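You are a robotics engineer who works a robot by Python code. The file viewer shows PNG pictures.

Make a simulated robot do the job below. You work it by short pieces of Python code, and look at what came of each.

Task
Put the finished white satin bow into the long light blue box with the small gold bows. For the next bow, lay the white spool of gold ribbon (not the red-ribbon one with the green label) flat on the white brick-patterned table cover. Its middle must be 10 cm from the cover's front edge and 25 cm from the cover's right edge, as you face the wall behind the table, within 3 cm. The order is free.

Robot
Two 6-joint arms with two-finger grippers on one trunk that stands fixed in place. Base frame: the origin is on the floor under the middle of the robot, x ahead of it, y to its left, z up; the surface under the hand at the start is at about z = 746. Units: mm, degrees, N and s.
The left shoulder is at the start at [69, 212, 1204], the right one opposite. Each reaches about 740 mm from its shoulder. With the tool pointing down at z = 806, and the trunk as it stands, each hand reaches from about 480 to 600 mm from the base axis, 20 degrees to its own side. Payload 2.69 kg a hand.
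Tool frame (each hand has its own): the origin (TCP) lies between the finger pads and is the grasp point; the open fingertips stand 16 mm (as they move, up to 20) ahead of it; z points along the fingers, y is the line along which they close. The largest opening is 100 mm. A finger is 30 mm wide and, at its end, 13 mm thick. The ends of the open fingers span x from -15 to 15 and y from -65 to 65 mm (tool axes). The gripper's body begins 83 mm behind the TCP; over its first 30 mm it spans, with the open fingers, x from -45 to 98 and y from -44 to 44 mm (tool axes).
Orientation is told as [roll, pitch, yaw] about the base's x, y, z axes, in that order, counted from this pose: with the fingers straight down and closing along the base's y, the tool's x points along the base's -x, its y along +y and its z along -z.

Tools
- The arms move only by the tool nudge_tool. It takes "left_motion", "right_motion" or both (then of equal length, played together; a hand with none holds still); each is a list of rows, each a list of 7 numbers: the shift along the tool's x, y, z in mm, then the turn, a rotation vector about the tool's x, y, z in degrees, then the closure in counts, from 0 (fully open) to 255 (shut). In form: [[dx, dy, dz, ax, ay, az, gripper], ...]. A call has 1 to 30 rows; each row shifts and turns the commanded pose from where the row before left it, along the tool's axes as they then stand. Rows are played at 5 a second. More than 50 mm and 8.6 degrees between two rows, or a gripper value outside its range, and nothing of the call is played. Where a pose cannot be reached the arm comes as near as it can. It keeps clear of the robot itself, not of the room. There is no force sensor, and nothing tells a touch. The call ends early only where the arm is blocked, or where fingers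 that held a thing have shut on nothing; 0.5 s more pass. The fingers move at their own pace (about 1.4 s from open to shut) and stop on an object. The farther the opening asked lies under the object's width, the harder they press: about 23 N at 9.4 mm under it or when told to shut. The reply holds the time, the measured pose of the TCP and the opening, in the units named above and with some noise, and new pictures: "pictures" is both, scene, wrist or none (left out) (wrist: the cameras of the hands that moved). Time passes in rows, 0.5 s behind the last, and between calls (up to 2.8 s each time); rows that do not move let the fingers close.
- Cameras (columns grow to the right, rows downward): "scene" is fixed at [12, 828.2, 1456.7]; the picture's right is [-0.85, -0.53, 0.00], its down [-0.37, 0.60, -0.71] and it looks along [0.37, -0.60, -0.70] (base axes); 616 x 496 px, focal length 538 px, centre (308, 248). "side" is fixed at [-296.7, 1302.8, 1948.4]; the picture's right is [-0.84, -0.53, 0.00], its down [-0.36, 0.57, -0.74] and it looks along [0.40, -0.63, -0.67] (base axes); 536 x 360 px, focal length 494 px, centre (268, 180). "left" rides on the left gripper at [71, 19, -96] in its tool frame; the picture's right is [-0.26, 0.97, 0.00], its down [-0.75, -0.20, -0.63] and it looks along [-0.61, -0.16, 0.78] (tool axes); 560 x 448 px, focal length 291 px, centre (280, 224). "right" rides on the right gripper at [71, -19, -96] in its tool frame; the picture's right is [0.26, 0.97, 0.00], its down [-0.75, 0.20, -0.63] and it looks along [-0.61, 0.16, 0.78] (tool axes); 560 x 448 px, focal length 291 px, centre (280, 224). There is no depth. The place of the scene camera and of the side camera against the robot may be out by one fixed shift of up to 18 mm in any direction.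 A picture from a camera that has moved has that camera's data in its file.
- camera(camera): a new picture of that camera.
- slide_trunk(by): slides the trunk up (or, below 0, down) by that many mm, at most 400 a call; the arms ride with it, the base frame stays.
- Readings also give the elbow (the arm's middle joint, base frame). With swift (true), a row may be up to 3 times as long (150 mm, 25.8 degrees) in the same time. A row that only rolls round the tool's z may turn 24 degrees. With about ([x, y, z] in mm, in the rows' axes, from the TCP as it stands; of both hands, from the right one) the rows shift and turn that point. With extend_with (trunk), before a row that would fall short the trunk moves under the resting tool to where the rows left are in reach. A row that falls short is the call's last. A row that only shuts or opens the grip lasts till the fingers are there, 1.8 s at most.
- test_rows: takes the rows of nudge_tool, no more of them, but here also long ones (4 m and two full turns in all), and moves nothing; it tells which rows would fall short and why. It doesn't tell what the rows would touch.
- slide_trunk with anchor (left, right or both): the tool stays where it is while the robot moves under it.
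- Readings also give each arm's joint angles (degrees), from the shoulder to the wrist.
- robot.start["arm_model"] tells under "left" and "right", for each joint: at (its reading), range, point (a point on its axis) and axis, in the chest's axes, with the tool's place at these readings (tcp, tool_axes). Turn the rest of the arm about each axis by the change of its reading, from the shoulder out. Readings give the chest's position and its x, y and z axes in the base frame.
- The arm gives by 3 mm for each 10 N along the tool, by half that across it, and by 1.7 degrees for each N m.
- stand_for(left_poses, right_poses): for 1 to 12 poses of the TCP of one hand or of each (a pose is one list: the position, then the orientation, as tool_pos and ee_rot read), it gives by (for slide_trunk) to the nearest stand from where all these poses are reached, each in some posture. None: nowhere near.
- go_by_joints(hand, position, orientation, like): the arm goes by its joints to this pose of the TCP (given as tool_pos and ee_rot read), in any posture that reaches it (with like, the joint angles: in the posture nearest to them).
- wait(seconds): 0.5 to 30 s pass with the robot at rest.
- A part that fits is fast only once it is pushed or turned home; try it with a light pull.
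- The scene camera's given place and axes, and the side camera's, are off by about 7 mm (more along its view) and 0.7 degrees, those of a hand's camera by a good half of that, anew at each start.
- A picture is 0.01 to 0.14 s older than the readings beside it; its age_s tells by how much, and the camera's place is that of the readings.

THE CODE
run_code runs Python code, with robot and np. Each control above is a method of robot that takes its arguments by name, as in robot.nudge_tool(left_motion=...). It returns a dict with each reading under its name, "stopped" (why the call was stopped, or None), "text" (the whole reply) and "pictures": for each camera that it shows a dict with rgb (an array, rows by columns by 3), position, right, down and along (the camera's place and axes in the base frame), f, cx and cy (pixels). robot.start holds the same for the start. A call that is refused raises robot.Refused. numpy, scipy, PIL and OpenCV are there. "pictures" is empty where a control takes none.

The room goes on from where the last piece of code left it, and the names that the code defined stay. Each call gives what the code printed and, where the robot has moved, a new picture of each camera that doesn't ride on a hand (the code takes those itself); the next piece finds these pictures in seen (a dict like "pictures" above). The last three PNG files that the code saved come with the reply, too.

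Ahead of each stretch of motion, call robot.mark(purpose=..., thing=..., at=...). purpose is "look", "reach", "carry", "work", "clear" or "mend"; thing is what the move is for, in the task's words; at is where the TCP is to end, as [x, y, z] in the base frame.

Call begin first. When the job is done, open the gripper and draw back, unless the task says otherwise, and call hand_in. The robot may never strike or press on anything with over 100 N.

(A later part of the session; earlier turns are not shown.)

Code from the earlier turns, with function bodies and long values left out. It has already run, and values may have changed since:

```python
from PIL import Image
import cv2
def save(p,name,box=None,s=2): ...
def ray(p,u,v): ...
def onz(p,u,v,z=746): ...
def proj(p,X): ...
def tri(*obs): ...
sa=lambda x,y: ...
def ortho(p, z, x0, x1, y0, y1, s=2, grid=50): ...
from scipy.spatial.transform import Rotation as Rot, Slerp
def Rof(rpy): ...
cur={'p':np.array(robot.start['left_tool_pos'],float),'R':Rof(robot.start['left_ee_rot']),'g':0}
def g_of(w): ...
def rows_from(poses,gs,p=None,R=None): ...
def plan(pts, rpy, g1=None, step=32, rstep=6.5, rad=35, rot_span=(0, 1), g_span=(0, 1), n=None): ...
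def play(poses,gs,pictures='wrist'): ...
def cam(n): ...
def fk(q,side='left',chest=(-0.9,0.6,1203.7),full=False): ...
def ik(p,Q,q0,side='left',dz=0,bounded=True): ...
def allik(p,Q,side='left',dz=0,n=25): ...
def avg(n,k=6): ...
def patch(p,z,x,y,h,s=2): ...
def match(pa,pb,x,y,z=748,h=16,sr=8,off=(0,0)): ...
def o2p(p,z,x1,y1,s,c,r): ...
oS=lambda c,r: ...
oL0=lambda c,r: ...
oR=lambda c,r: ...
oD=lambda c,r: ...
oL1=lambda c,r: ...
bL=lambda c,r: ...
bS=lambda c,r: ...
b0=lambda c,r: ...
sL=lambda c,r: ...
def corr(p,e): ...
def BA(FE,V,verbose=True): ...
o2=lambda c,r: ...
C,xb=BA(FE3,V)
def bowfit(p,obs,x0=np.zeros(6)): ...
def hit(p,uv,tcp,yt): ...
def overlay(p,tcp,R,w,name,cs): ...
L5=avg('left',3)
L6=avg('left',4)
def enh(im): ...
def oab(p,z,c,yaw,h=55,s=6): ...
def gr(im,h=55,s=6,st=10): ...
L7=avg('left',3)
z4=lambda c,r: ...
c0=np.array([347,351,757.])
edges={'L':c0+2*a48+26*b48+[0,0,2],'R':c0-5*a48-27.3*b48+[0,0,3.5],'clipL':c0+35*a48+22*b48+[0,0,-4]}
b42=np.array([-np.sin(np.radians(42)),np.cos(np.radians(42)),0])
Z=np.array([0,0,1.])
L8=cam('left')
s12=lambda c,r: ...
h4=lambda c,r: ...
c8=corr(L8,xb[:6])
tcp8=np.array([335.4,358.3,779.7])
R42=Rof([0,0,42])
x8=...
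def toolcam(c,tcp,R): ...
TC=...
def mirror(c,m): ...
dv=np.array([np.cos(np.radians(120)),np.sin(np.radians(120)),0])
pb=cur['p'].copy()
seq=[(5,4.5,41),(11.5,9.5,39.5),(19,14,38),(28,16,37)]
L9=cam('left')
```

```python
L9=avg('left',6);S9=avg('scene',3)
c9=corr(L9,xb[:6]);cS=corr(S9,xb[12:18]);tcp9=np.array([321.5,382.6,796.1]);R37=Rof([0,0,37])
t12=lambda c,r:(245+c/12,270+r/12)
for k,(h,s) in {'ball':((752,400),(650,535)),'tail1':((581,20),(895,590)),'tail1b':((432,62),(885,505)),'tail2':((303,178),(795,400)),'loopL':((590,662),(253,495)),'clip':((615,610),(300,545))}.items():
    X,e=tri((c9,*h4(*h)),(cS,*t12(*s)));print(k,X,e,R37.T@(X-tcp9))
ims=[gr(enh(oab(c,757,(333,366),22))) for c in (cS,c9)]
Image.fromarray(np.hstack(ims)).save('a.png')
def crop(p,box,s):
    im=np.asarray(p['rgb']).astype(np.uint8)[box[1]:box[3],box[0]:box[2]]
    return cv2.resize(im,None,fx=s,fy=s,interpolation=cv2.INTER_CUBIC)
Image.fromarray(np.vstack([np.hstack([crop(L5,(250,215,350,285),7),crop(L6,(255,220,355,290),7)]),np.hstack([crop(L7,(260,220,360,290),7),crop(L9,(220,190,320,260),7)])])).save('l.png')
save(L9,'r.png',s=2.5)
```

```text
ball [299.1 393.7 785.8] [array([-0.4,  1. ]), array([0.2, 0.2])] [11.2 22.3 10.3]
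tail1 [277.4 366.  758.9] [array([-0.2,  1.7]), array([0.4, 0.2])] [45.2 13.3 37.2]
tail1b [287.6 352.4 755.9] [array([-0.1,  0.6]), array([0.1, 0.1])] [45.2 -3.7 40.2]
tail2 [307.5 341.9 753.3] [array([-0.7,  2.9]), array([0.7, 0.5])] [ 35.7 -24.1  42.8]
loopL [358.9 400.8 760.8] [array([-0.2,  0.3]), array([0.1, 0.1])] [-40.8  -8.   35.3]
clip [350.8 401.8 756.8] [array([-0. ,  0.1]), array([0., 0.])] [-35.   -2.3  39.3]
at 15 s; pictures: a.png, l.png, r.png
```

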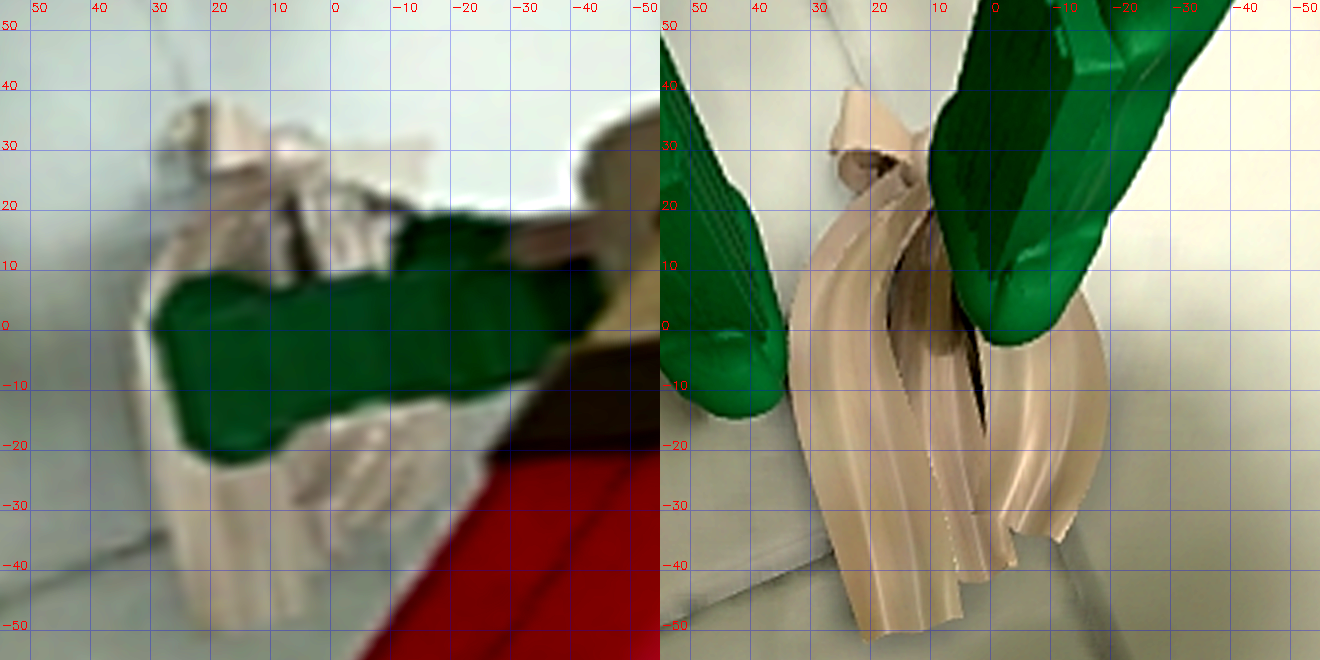

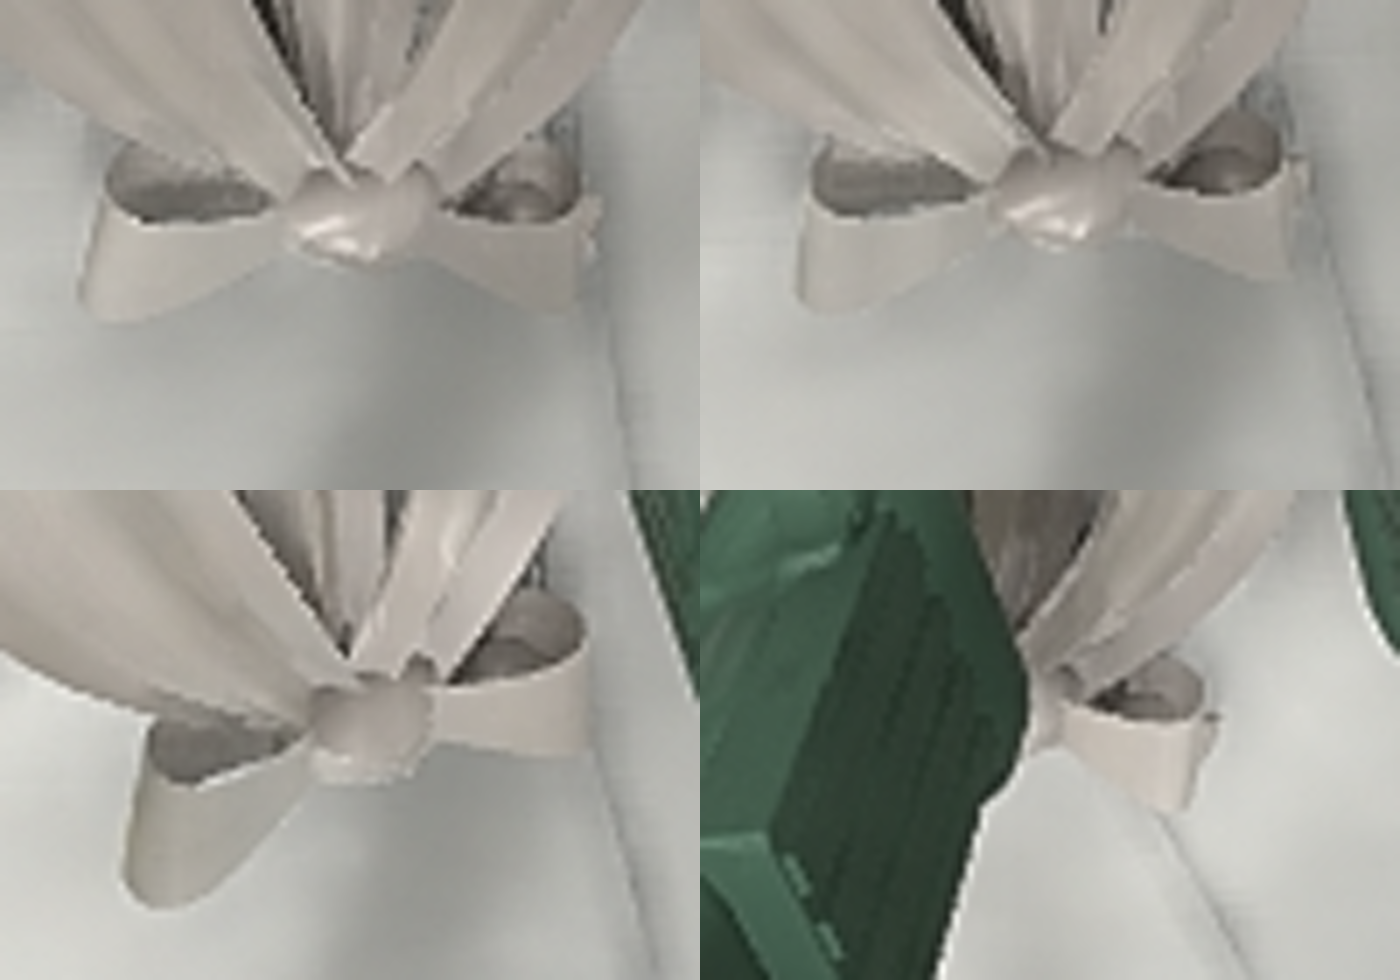

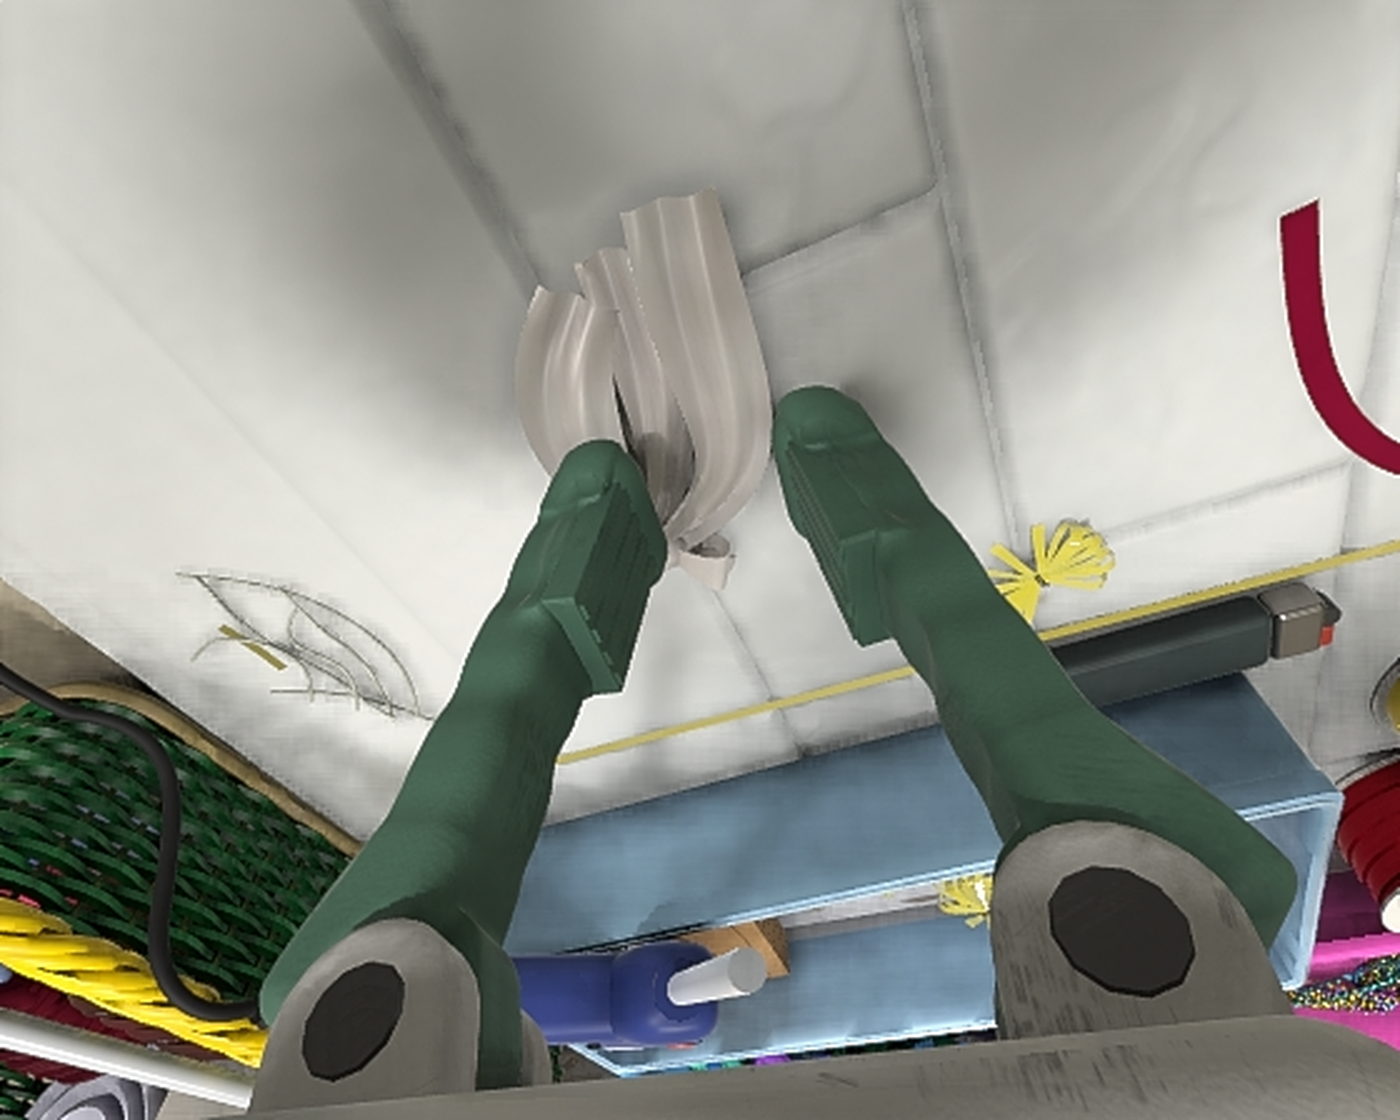

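```python
robot.mark(purpose='mend',thing='white satin bow',at=[323,368,769])
G=np.array([323,368.3,769.])
p0=cur['p'].copy()
seq=[(.2,796,32),(.5,795,25),(.8,793,18),(1,790,14),(1,783,14),(1,774,14),(1,769,14)]
ps=[(np.r_[(p0+(G-p0)*t)[:2],z],Rof([0,0,yw])) for t,z,yw in seq]
r=play(ps,[g_of(68)]*len(ps))
L10=avg('left',3);save(L10,'l.png',(140,70,430,300),4)
save(cam('scene'),'a.png',(245,270,335,340),12)
for uv in (h4(752,400),h4(378,478)):
    for z in (10.3,13): print(onz(TC,*uv,z))
```

```text
stopped None t 16.4 cmd [323.  368.3 769. ] pos [323.1, 367.8, 769.9] [0.0, -0.1, 14.1] w 68.1 q [-0.6, 51.6, 0.0, 101.0, -128.0, 96.1, -157.5] chest [0.6, -0.2, 1145.2]
[11.1 22.3 10.3]
[ 9.6 22.4 13. ]
[ 12.6 -18.6  10.3]
[ 11.1 -19.6  13. ]
at 16 s; pictures: scene, side, l.png, a.png
```

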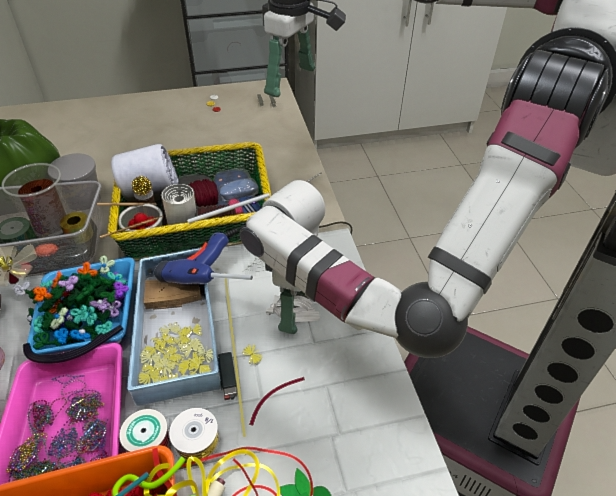

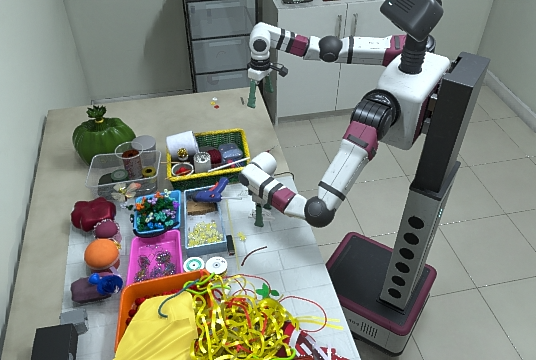

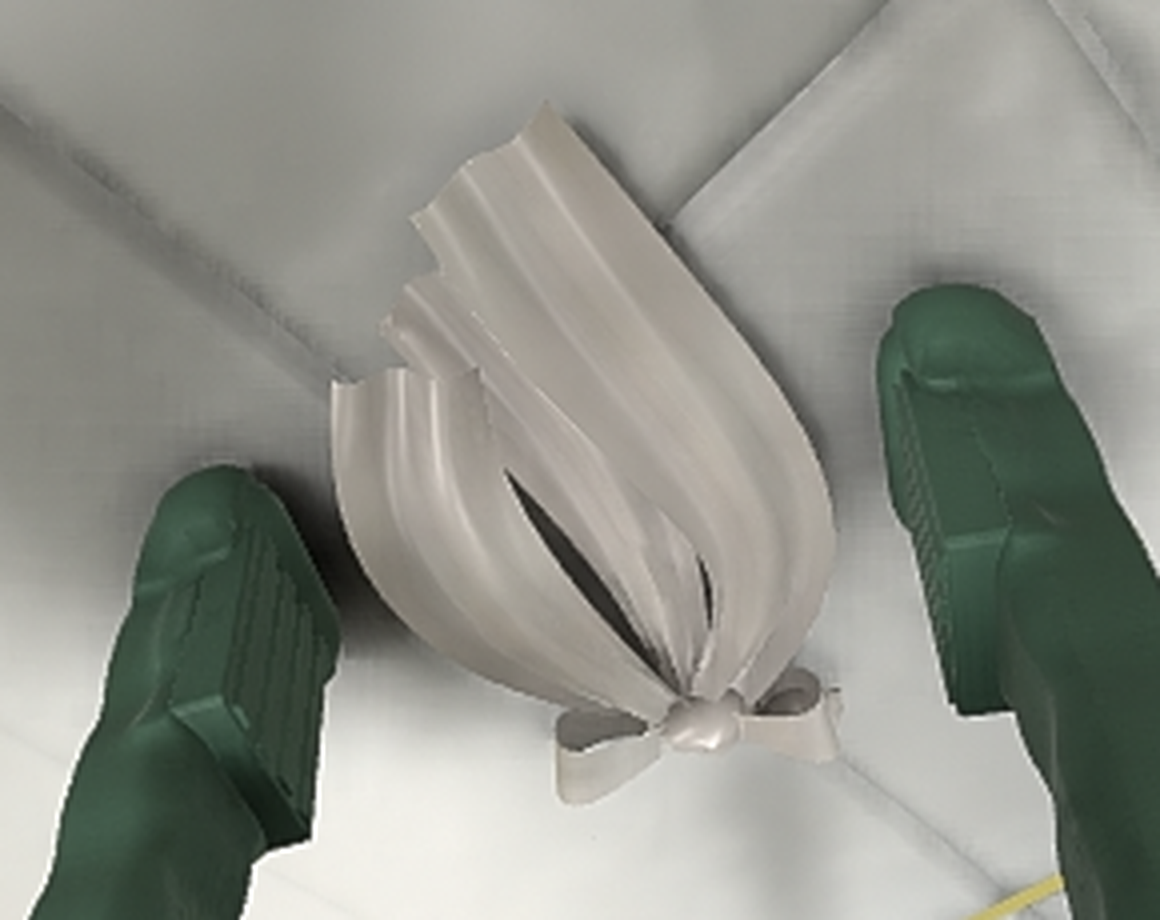

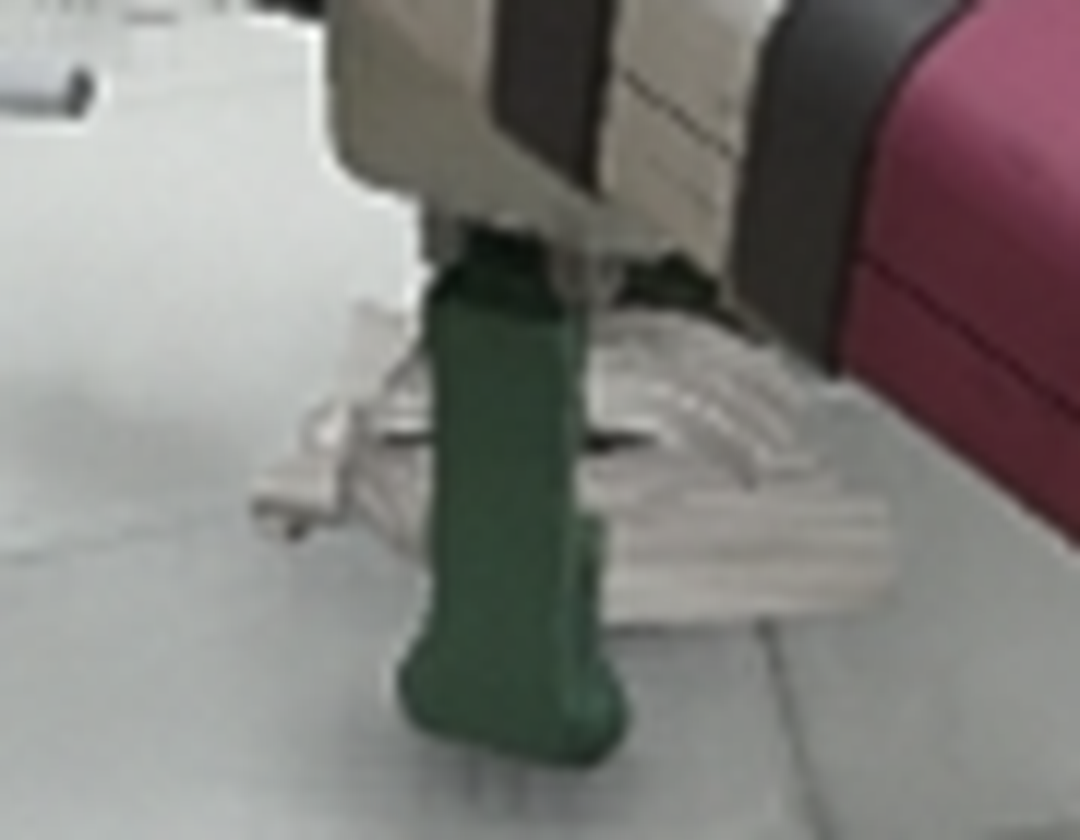

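```python
b14=Rof([0,0,14])[:,1];R14=Rof([0,0,14])
q=cur['p']+3*b14-.5*Z
r=play([(q,R14),(q,R14)],[g_of(60),g_of(40)])
L11=avg('left',3);save(L11,'l.png',(140,70,430,300),4)
save(cam('scene'),'a.png',(245,270,335,340),12)
```

```text
stopped None t 17.8 cmd [322.3 371.2 768.5] pos [321.5, 370.9, 770.0] [0.0, -0.2, 14.1] w 38.8 q [-0.9, 52.2, 0.0, 100.8, -127.6, 95.5, -157.7] chest [0.4, -0.5, 1145.1]
at 18 s; pictures: scene, side, l.png, a.png
```

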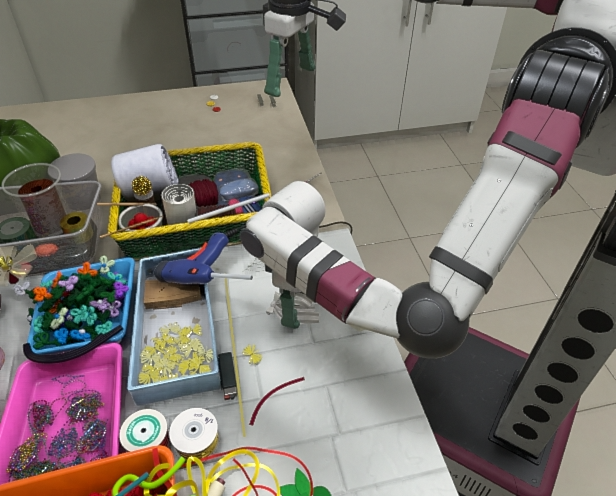

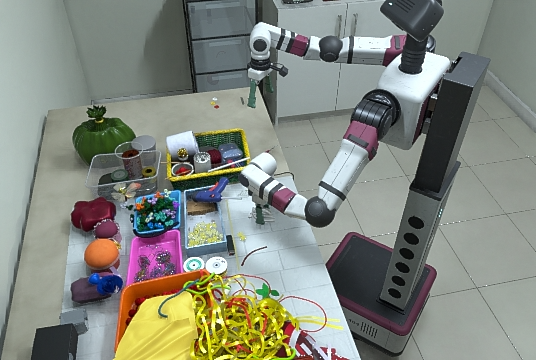

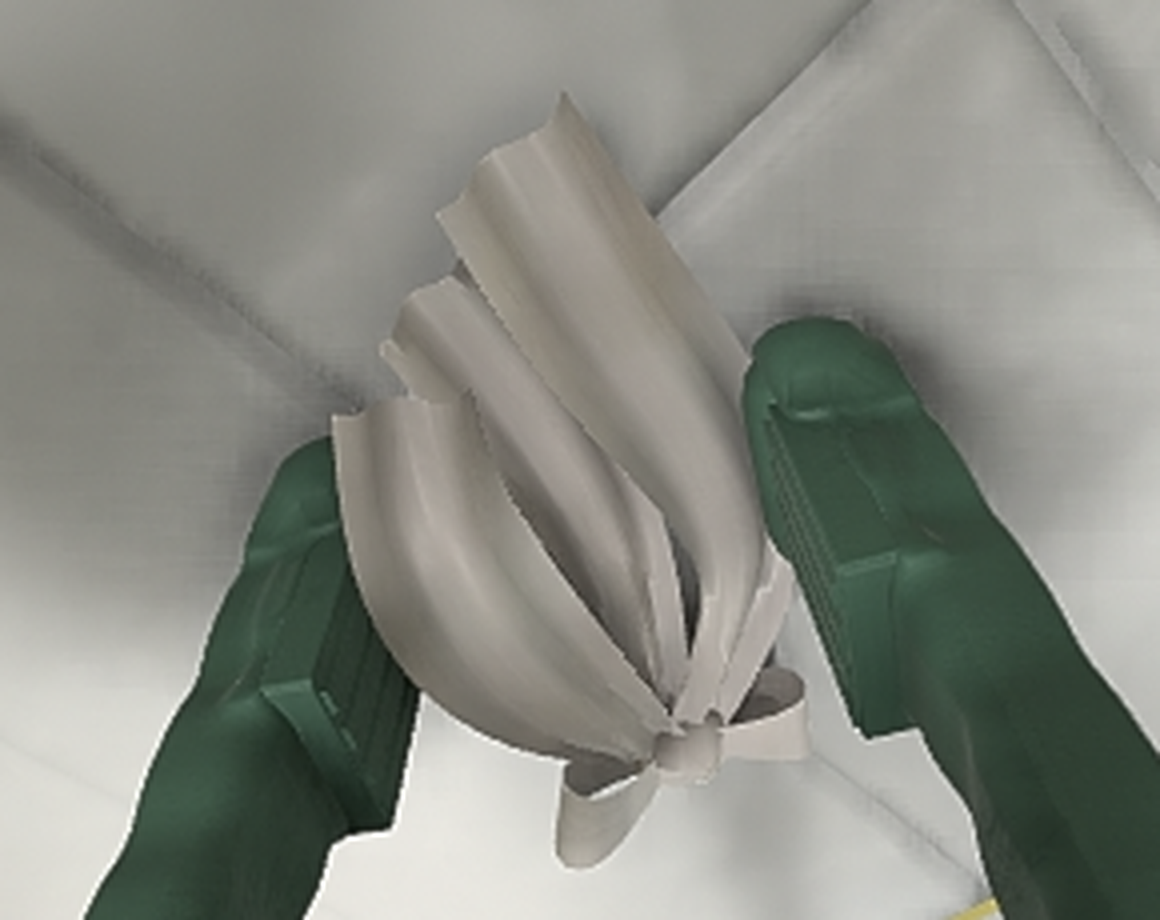

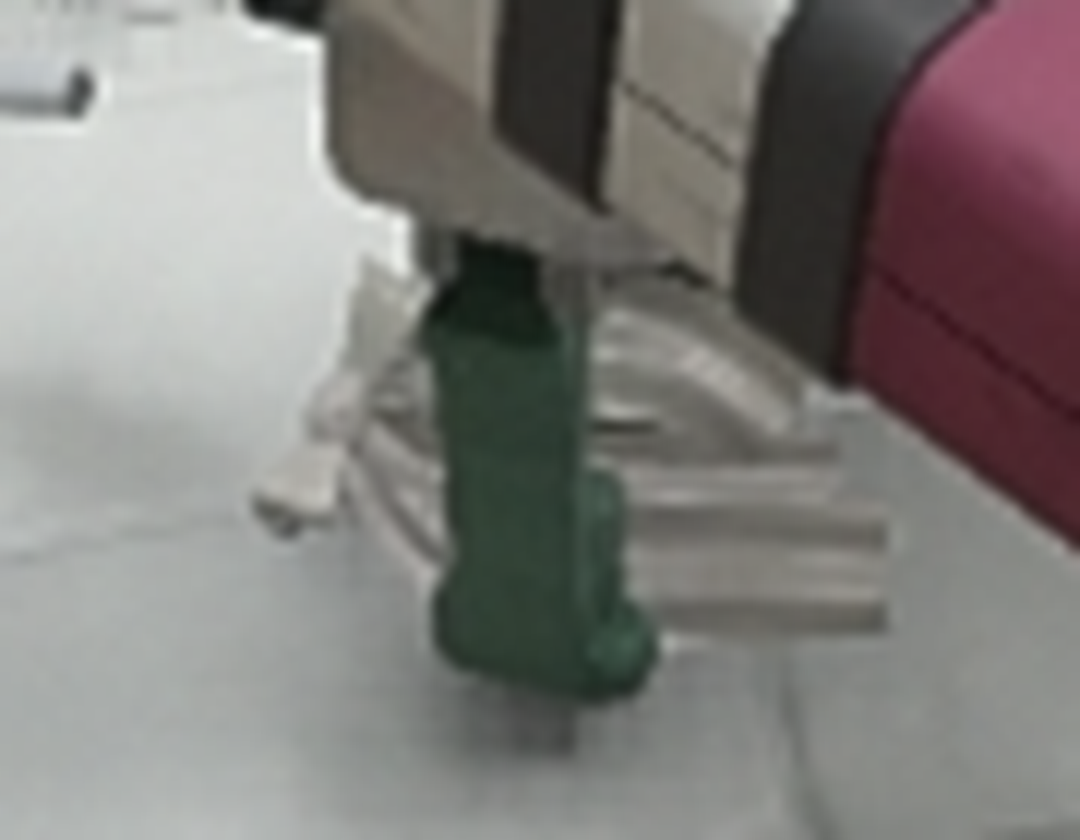

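```python
pb=cur['p'].copy();pb[2]=769.3
robot.mark(purpose='mend',thing='white satin bow',at=[float(v) for v in (pb+28*b14).round()])
seq=[(4,32),(9,26),(14,20),(19,14),(24,0),(28,0)]
r=play([(pb+y*b14,R14) for y,w in seq],[g_of(w) for y,w in seq])
L12=avg('left',3);save(L12,'l.png',(140,70,430,330),4)
save(cam('scene'),'a.png',(245,275,335,345),12)
```

```text
stopped None t 19.4 cmd [315.5 398.4 769.3] pos [315.6, 397.6, 770.0] [-0.1, 0.1, 14.1] w 2.0 q [-3.2, 56.9, 0.0, 97.1, -123.0, 90.9, -160.9] chest [0.6, -0.3, 1145.1]
at 19 s; pictures: scene, side, l.png, a.png
```

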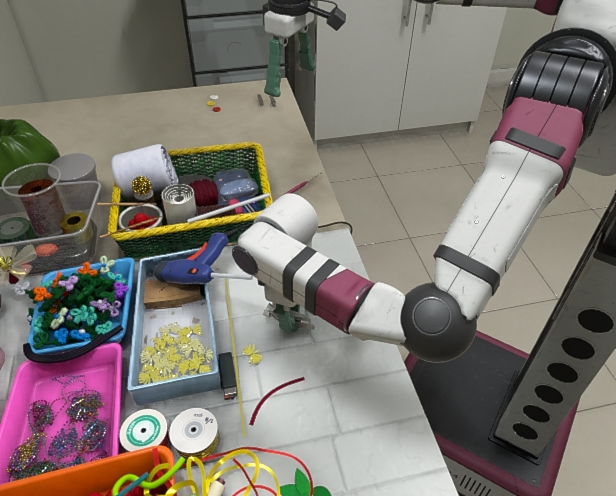

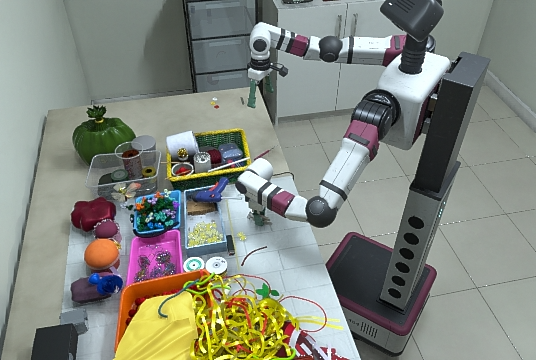

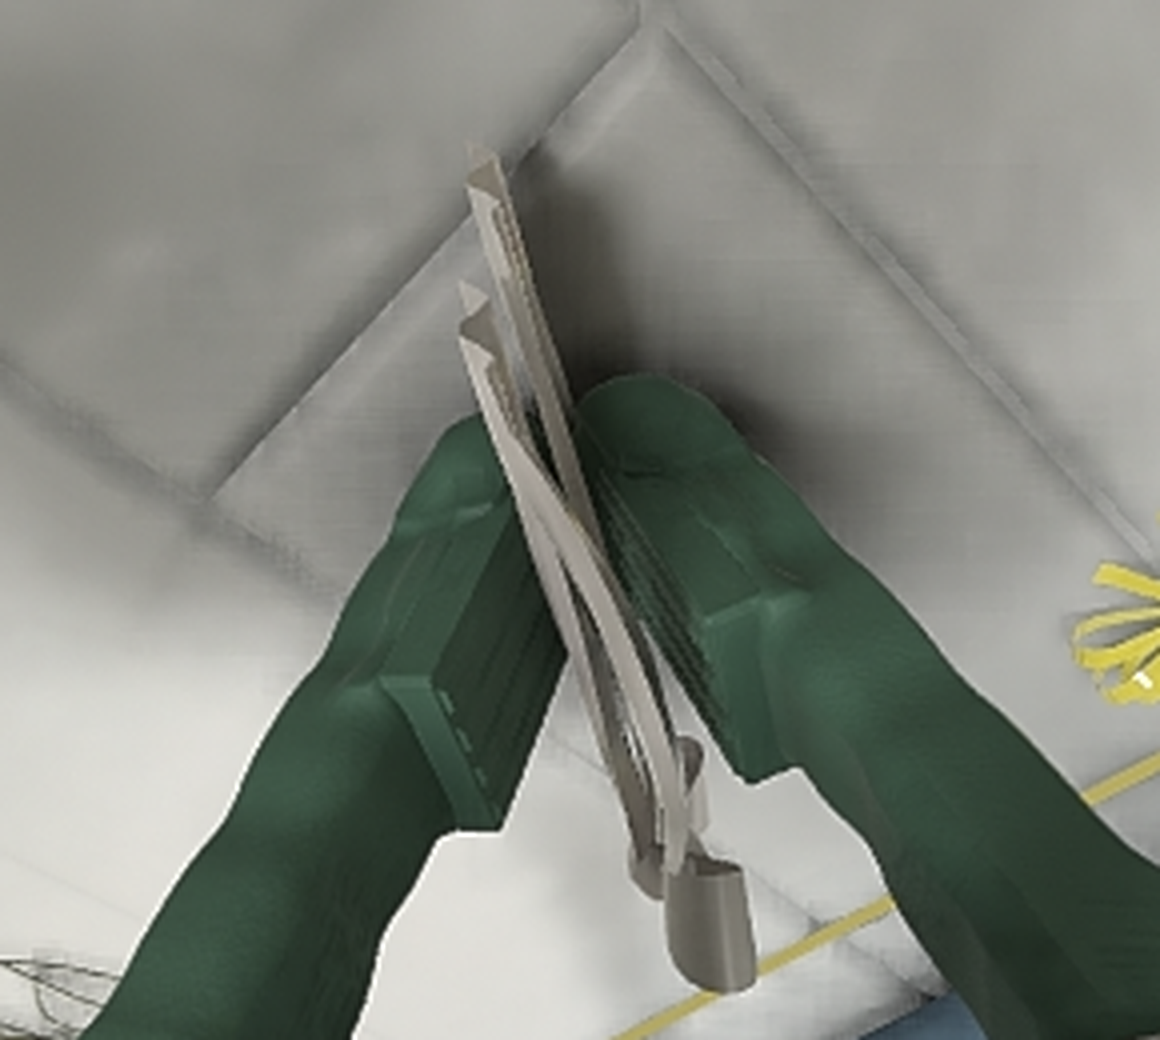

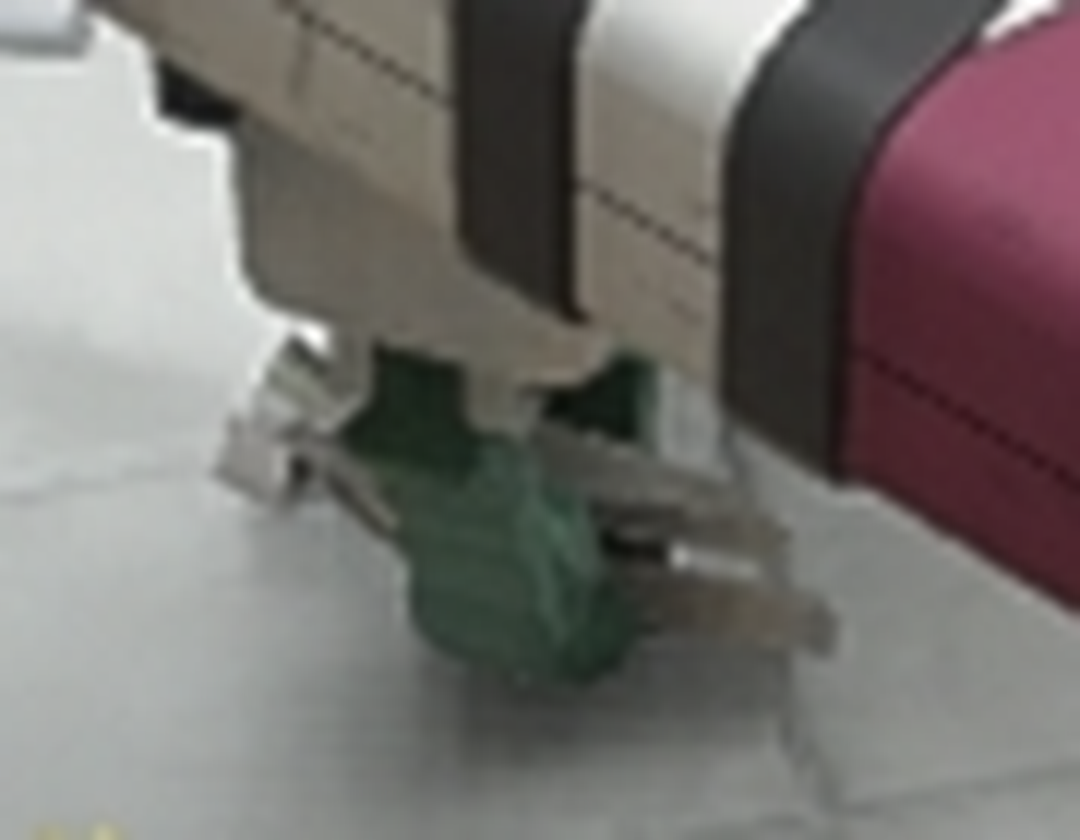

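```python
BX0=np.array([336.6,547.8,0]);BA_=np.array([.74,.673,0]);BT=np.array([.668,-.744,0])
def boxpt(a,t,z): return BX0+a*BA_+t*BT+z*Z
print(boxpt(58,62,795))
robot.mark(purpose='carry',thing='white satin bow',at=[float(v) for v in boxpt(58,62,795).round()])
r=play(*plan([[314.5,402,798]],[0,0,17],n=4))
L13=avg('left',3);save(L13,'l.png',(140,70,430,330),4)
save(cam('scene'),'a.png',(245,275,335,345),12)
```

```text
[420.9 540.7 795. ]
stopped None t 20.6 cmd [314.5 402.  798. ] pos [314.7, 401.4, 797.4] [-0.3, 0.2, 16.9] w 2.0 q [-3.1, 62.1, 0.0, 99.8, -117.8, 91.6, -155.4] chest [1.0, 0.1, 1145.1]
at 21 s; pictures: scene, side, l.png, a.png
```

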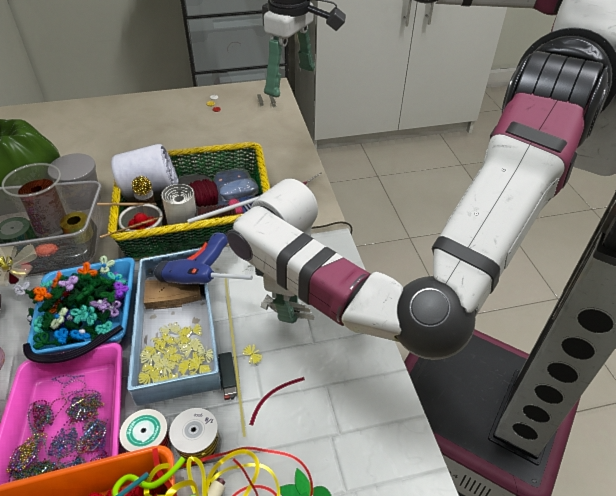

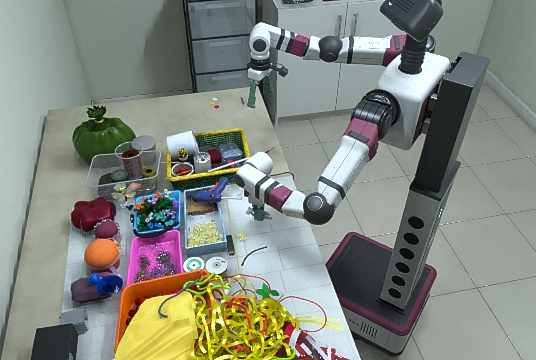

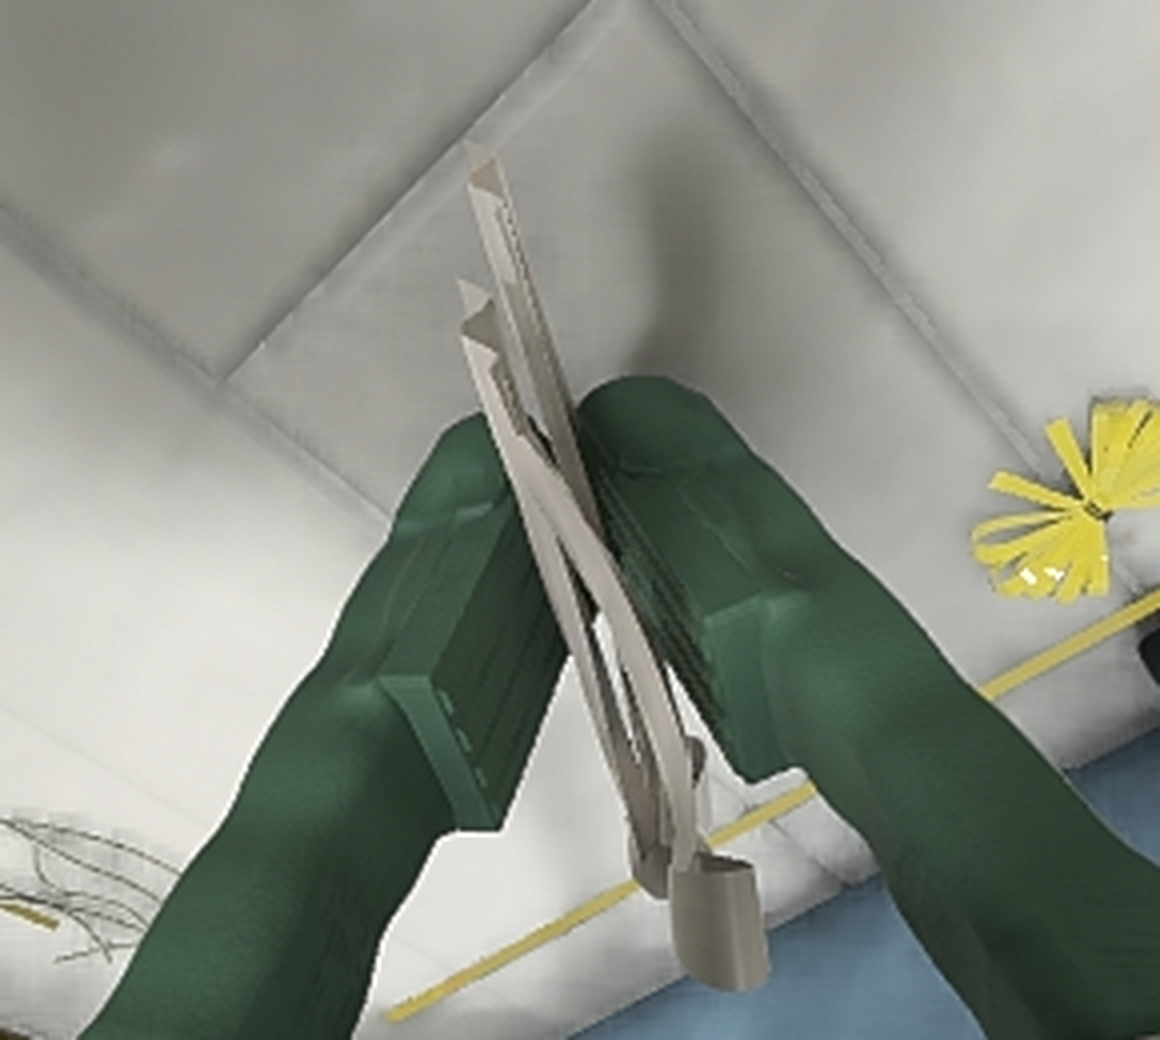

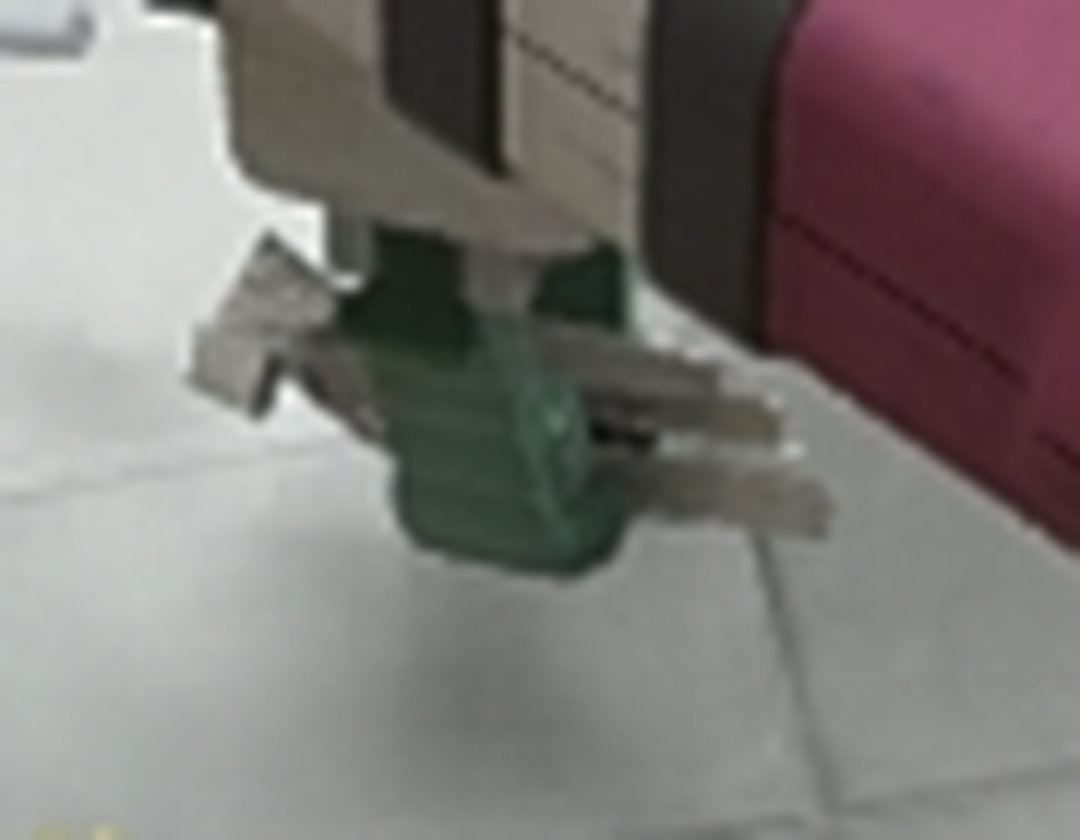

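```python
c13=corr(L13,xb[:6]);u12=lambda c,r:(245+c/12,275+r/12)
for k,(h,s) in {'tail1':((466,141),(825,538)),'loop':((740,990),(268,234))}.items():
    X,e=tri((c13,*h4(*h)),(cS,*u12(*s)));print(k,X,e,cur['R'].T@(X-cur['p']))
ps,gs=plan([[318,440,838],[345,500,842],boxpt(60,60,838)],[18,0,42],step=24,rad=45,rot_span=(.15,1))
print(len(ps),robot.test_rows(left_motion=rows_from(ps,gs))['text'])
q=np.array(r['left_joint angles'])
stick=np.linspace([375,410,842.3],[445,424,819],15)
for p,Q in ps:
    q,e=ik(p,Q,q,dz=-59,bounded=False);T=(stick-p)@Q
    dd=lambda lo,hi:np.linalg.norm(np.maximum(0,np.maximum(np.array(lo)-T,T-np.array(hi))),axis=1).min()
    print(p,q,round(dd([-45,-44,-130],[98,44,-83])),round(dd([-18,-50,-83],[18,50,20])),round(dd([-45,-10,-35],[50,15,20])))
```

```text
tail1 [273.2 391.8 788.5] [array([0.2, 2. ]), array([0.4, 0.2])] [42.5  2.3  9.5]
loop [340.  418.8 831.4] [array([-2.1,  3.4]), array([0.1, 1. ])] [-29.3   8.6 -33.4]
11 every row is in reach
[315.  407.2 803.4] [  -2.8   63.3    0.    99.3 -116.7   91.5 -155.5] 46 40 15
[315.9 417.5 814.3] [  -2.9   66.3    0.    98.3 -113.8   90.5 -156.3] 56 36 17
[318.6 434.4 829. ] [  -1.9   69.5    0.    96.3 -111.8   91.3 -155.6] 68 27 31
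[324.9 454.2 837.5] [   0.6   70.4    0.    92.5 -112.7   93.6 -155.3] 75 15 49
[333.8 474.7 840.3] [   4.    69.7    0.    87.4 -115.8   96.3 -156.1] 79 25 65
[346.7 493.2 841. ] [   8.7   67.6    0.    81.4 -120.7   99.2 -157.5] 80 35 75
[363.2 508.6 840.8] [  14.4   64.8    0.    74.7 -127.1  102.  -159.2] 79 45 78
[381.9 521.1 840.1] [  20.7   61.7    0.    67.4 -134.6  103.8 -160.9] 74 54 77
[401.5 532.3 839. ] [  27.5   58.6    0.    58.8 -142.7  104.1 -162.7] 67 62 80
[414.6 539.8 838.3] [  32.4   56.7    0.    52.  -148.2  103.2 -164. ] 65 68 84
[421.1 543.5 838. ] [  35.1   55.7    0.    48.  -151.1  102.3 -164.6] 66 71 86
at 21 s; pictures: scene, side
```

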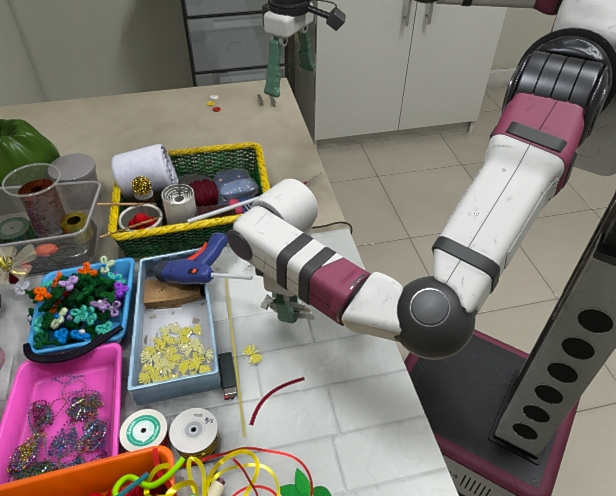

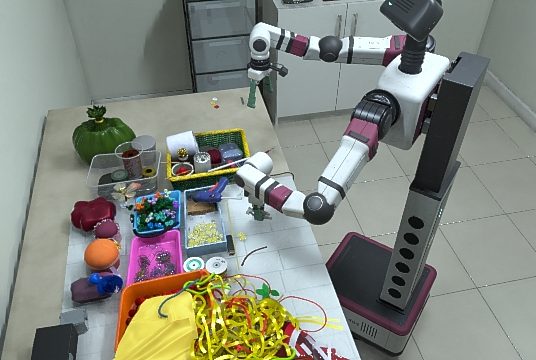

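```python
robot.mark(purpose='carry',thing='white satin bow',at=[float(v) for v in boxpt(57,60,795).round()])
r=play(*plan([[310,445,838],[338,505,842],boxpt(57,60,834)],[18,0,42],step=24,rad=45,rot_span=(.15,1)))
L14=avg('left',3);save(L14,'l.png',s=2.5)
S14=cam('scene');save(S14,'a.png',(110,240,290,420),6)
```

```text
stopped None t 23.2 cmd [418.9 541.5 834. ] pos [418.8, 541.6, 834.0] [17.8, 0.1, 41.8] w 2.0 q [33.9, 55.8, 0.0, 49.3, -150.3, 102.3, -164.1] chest [0.0, -0.3, 1144.5]
at 23 s; pictures: scene, side, l.png, a.png
```

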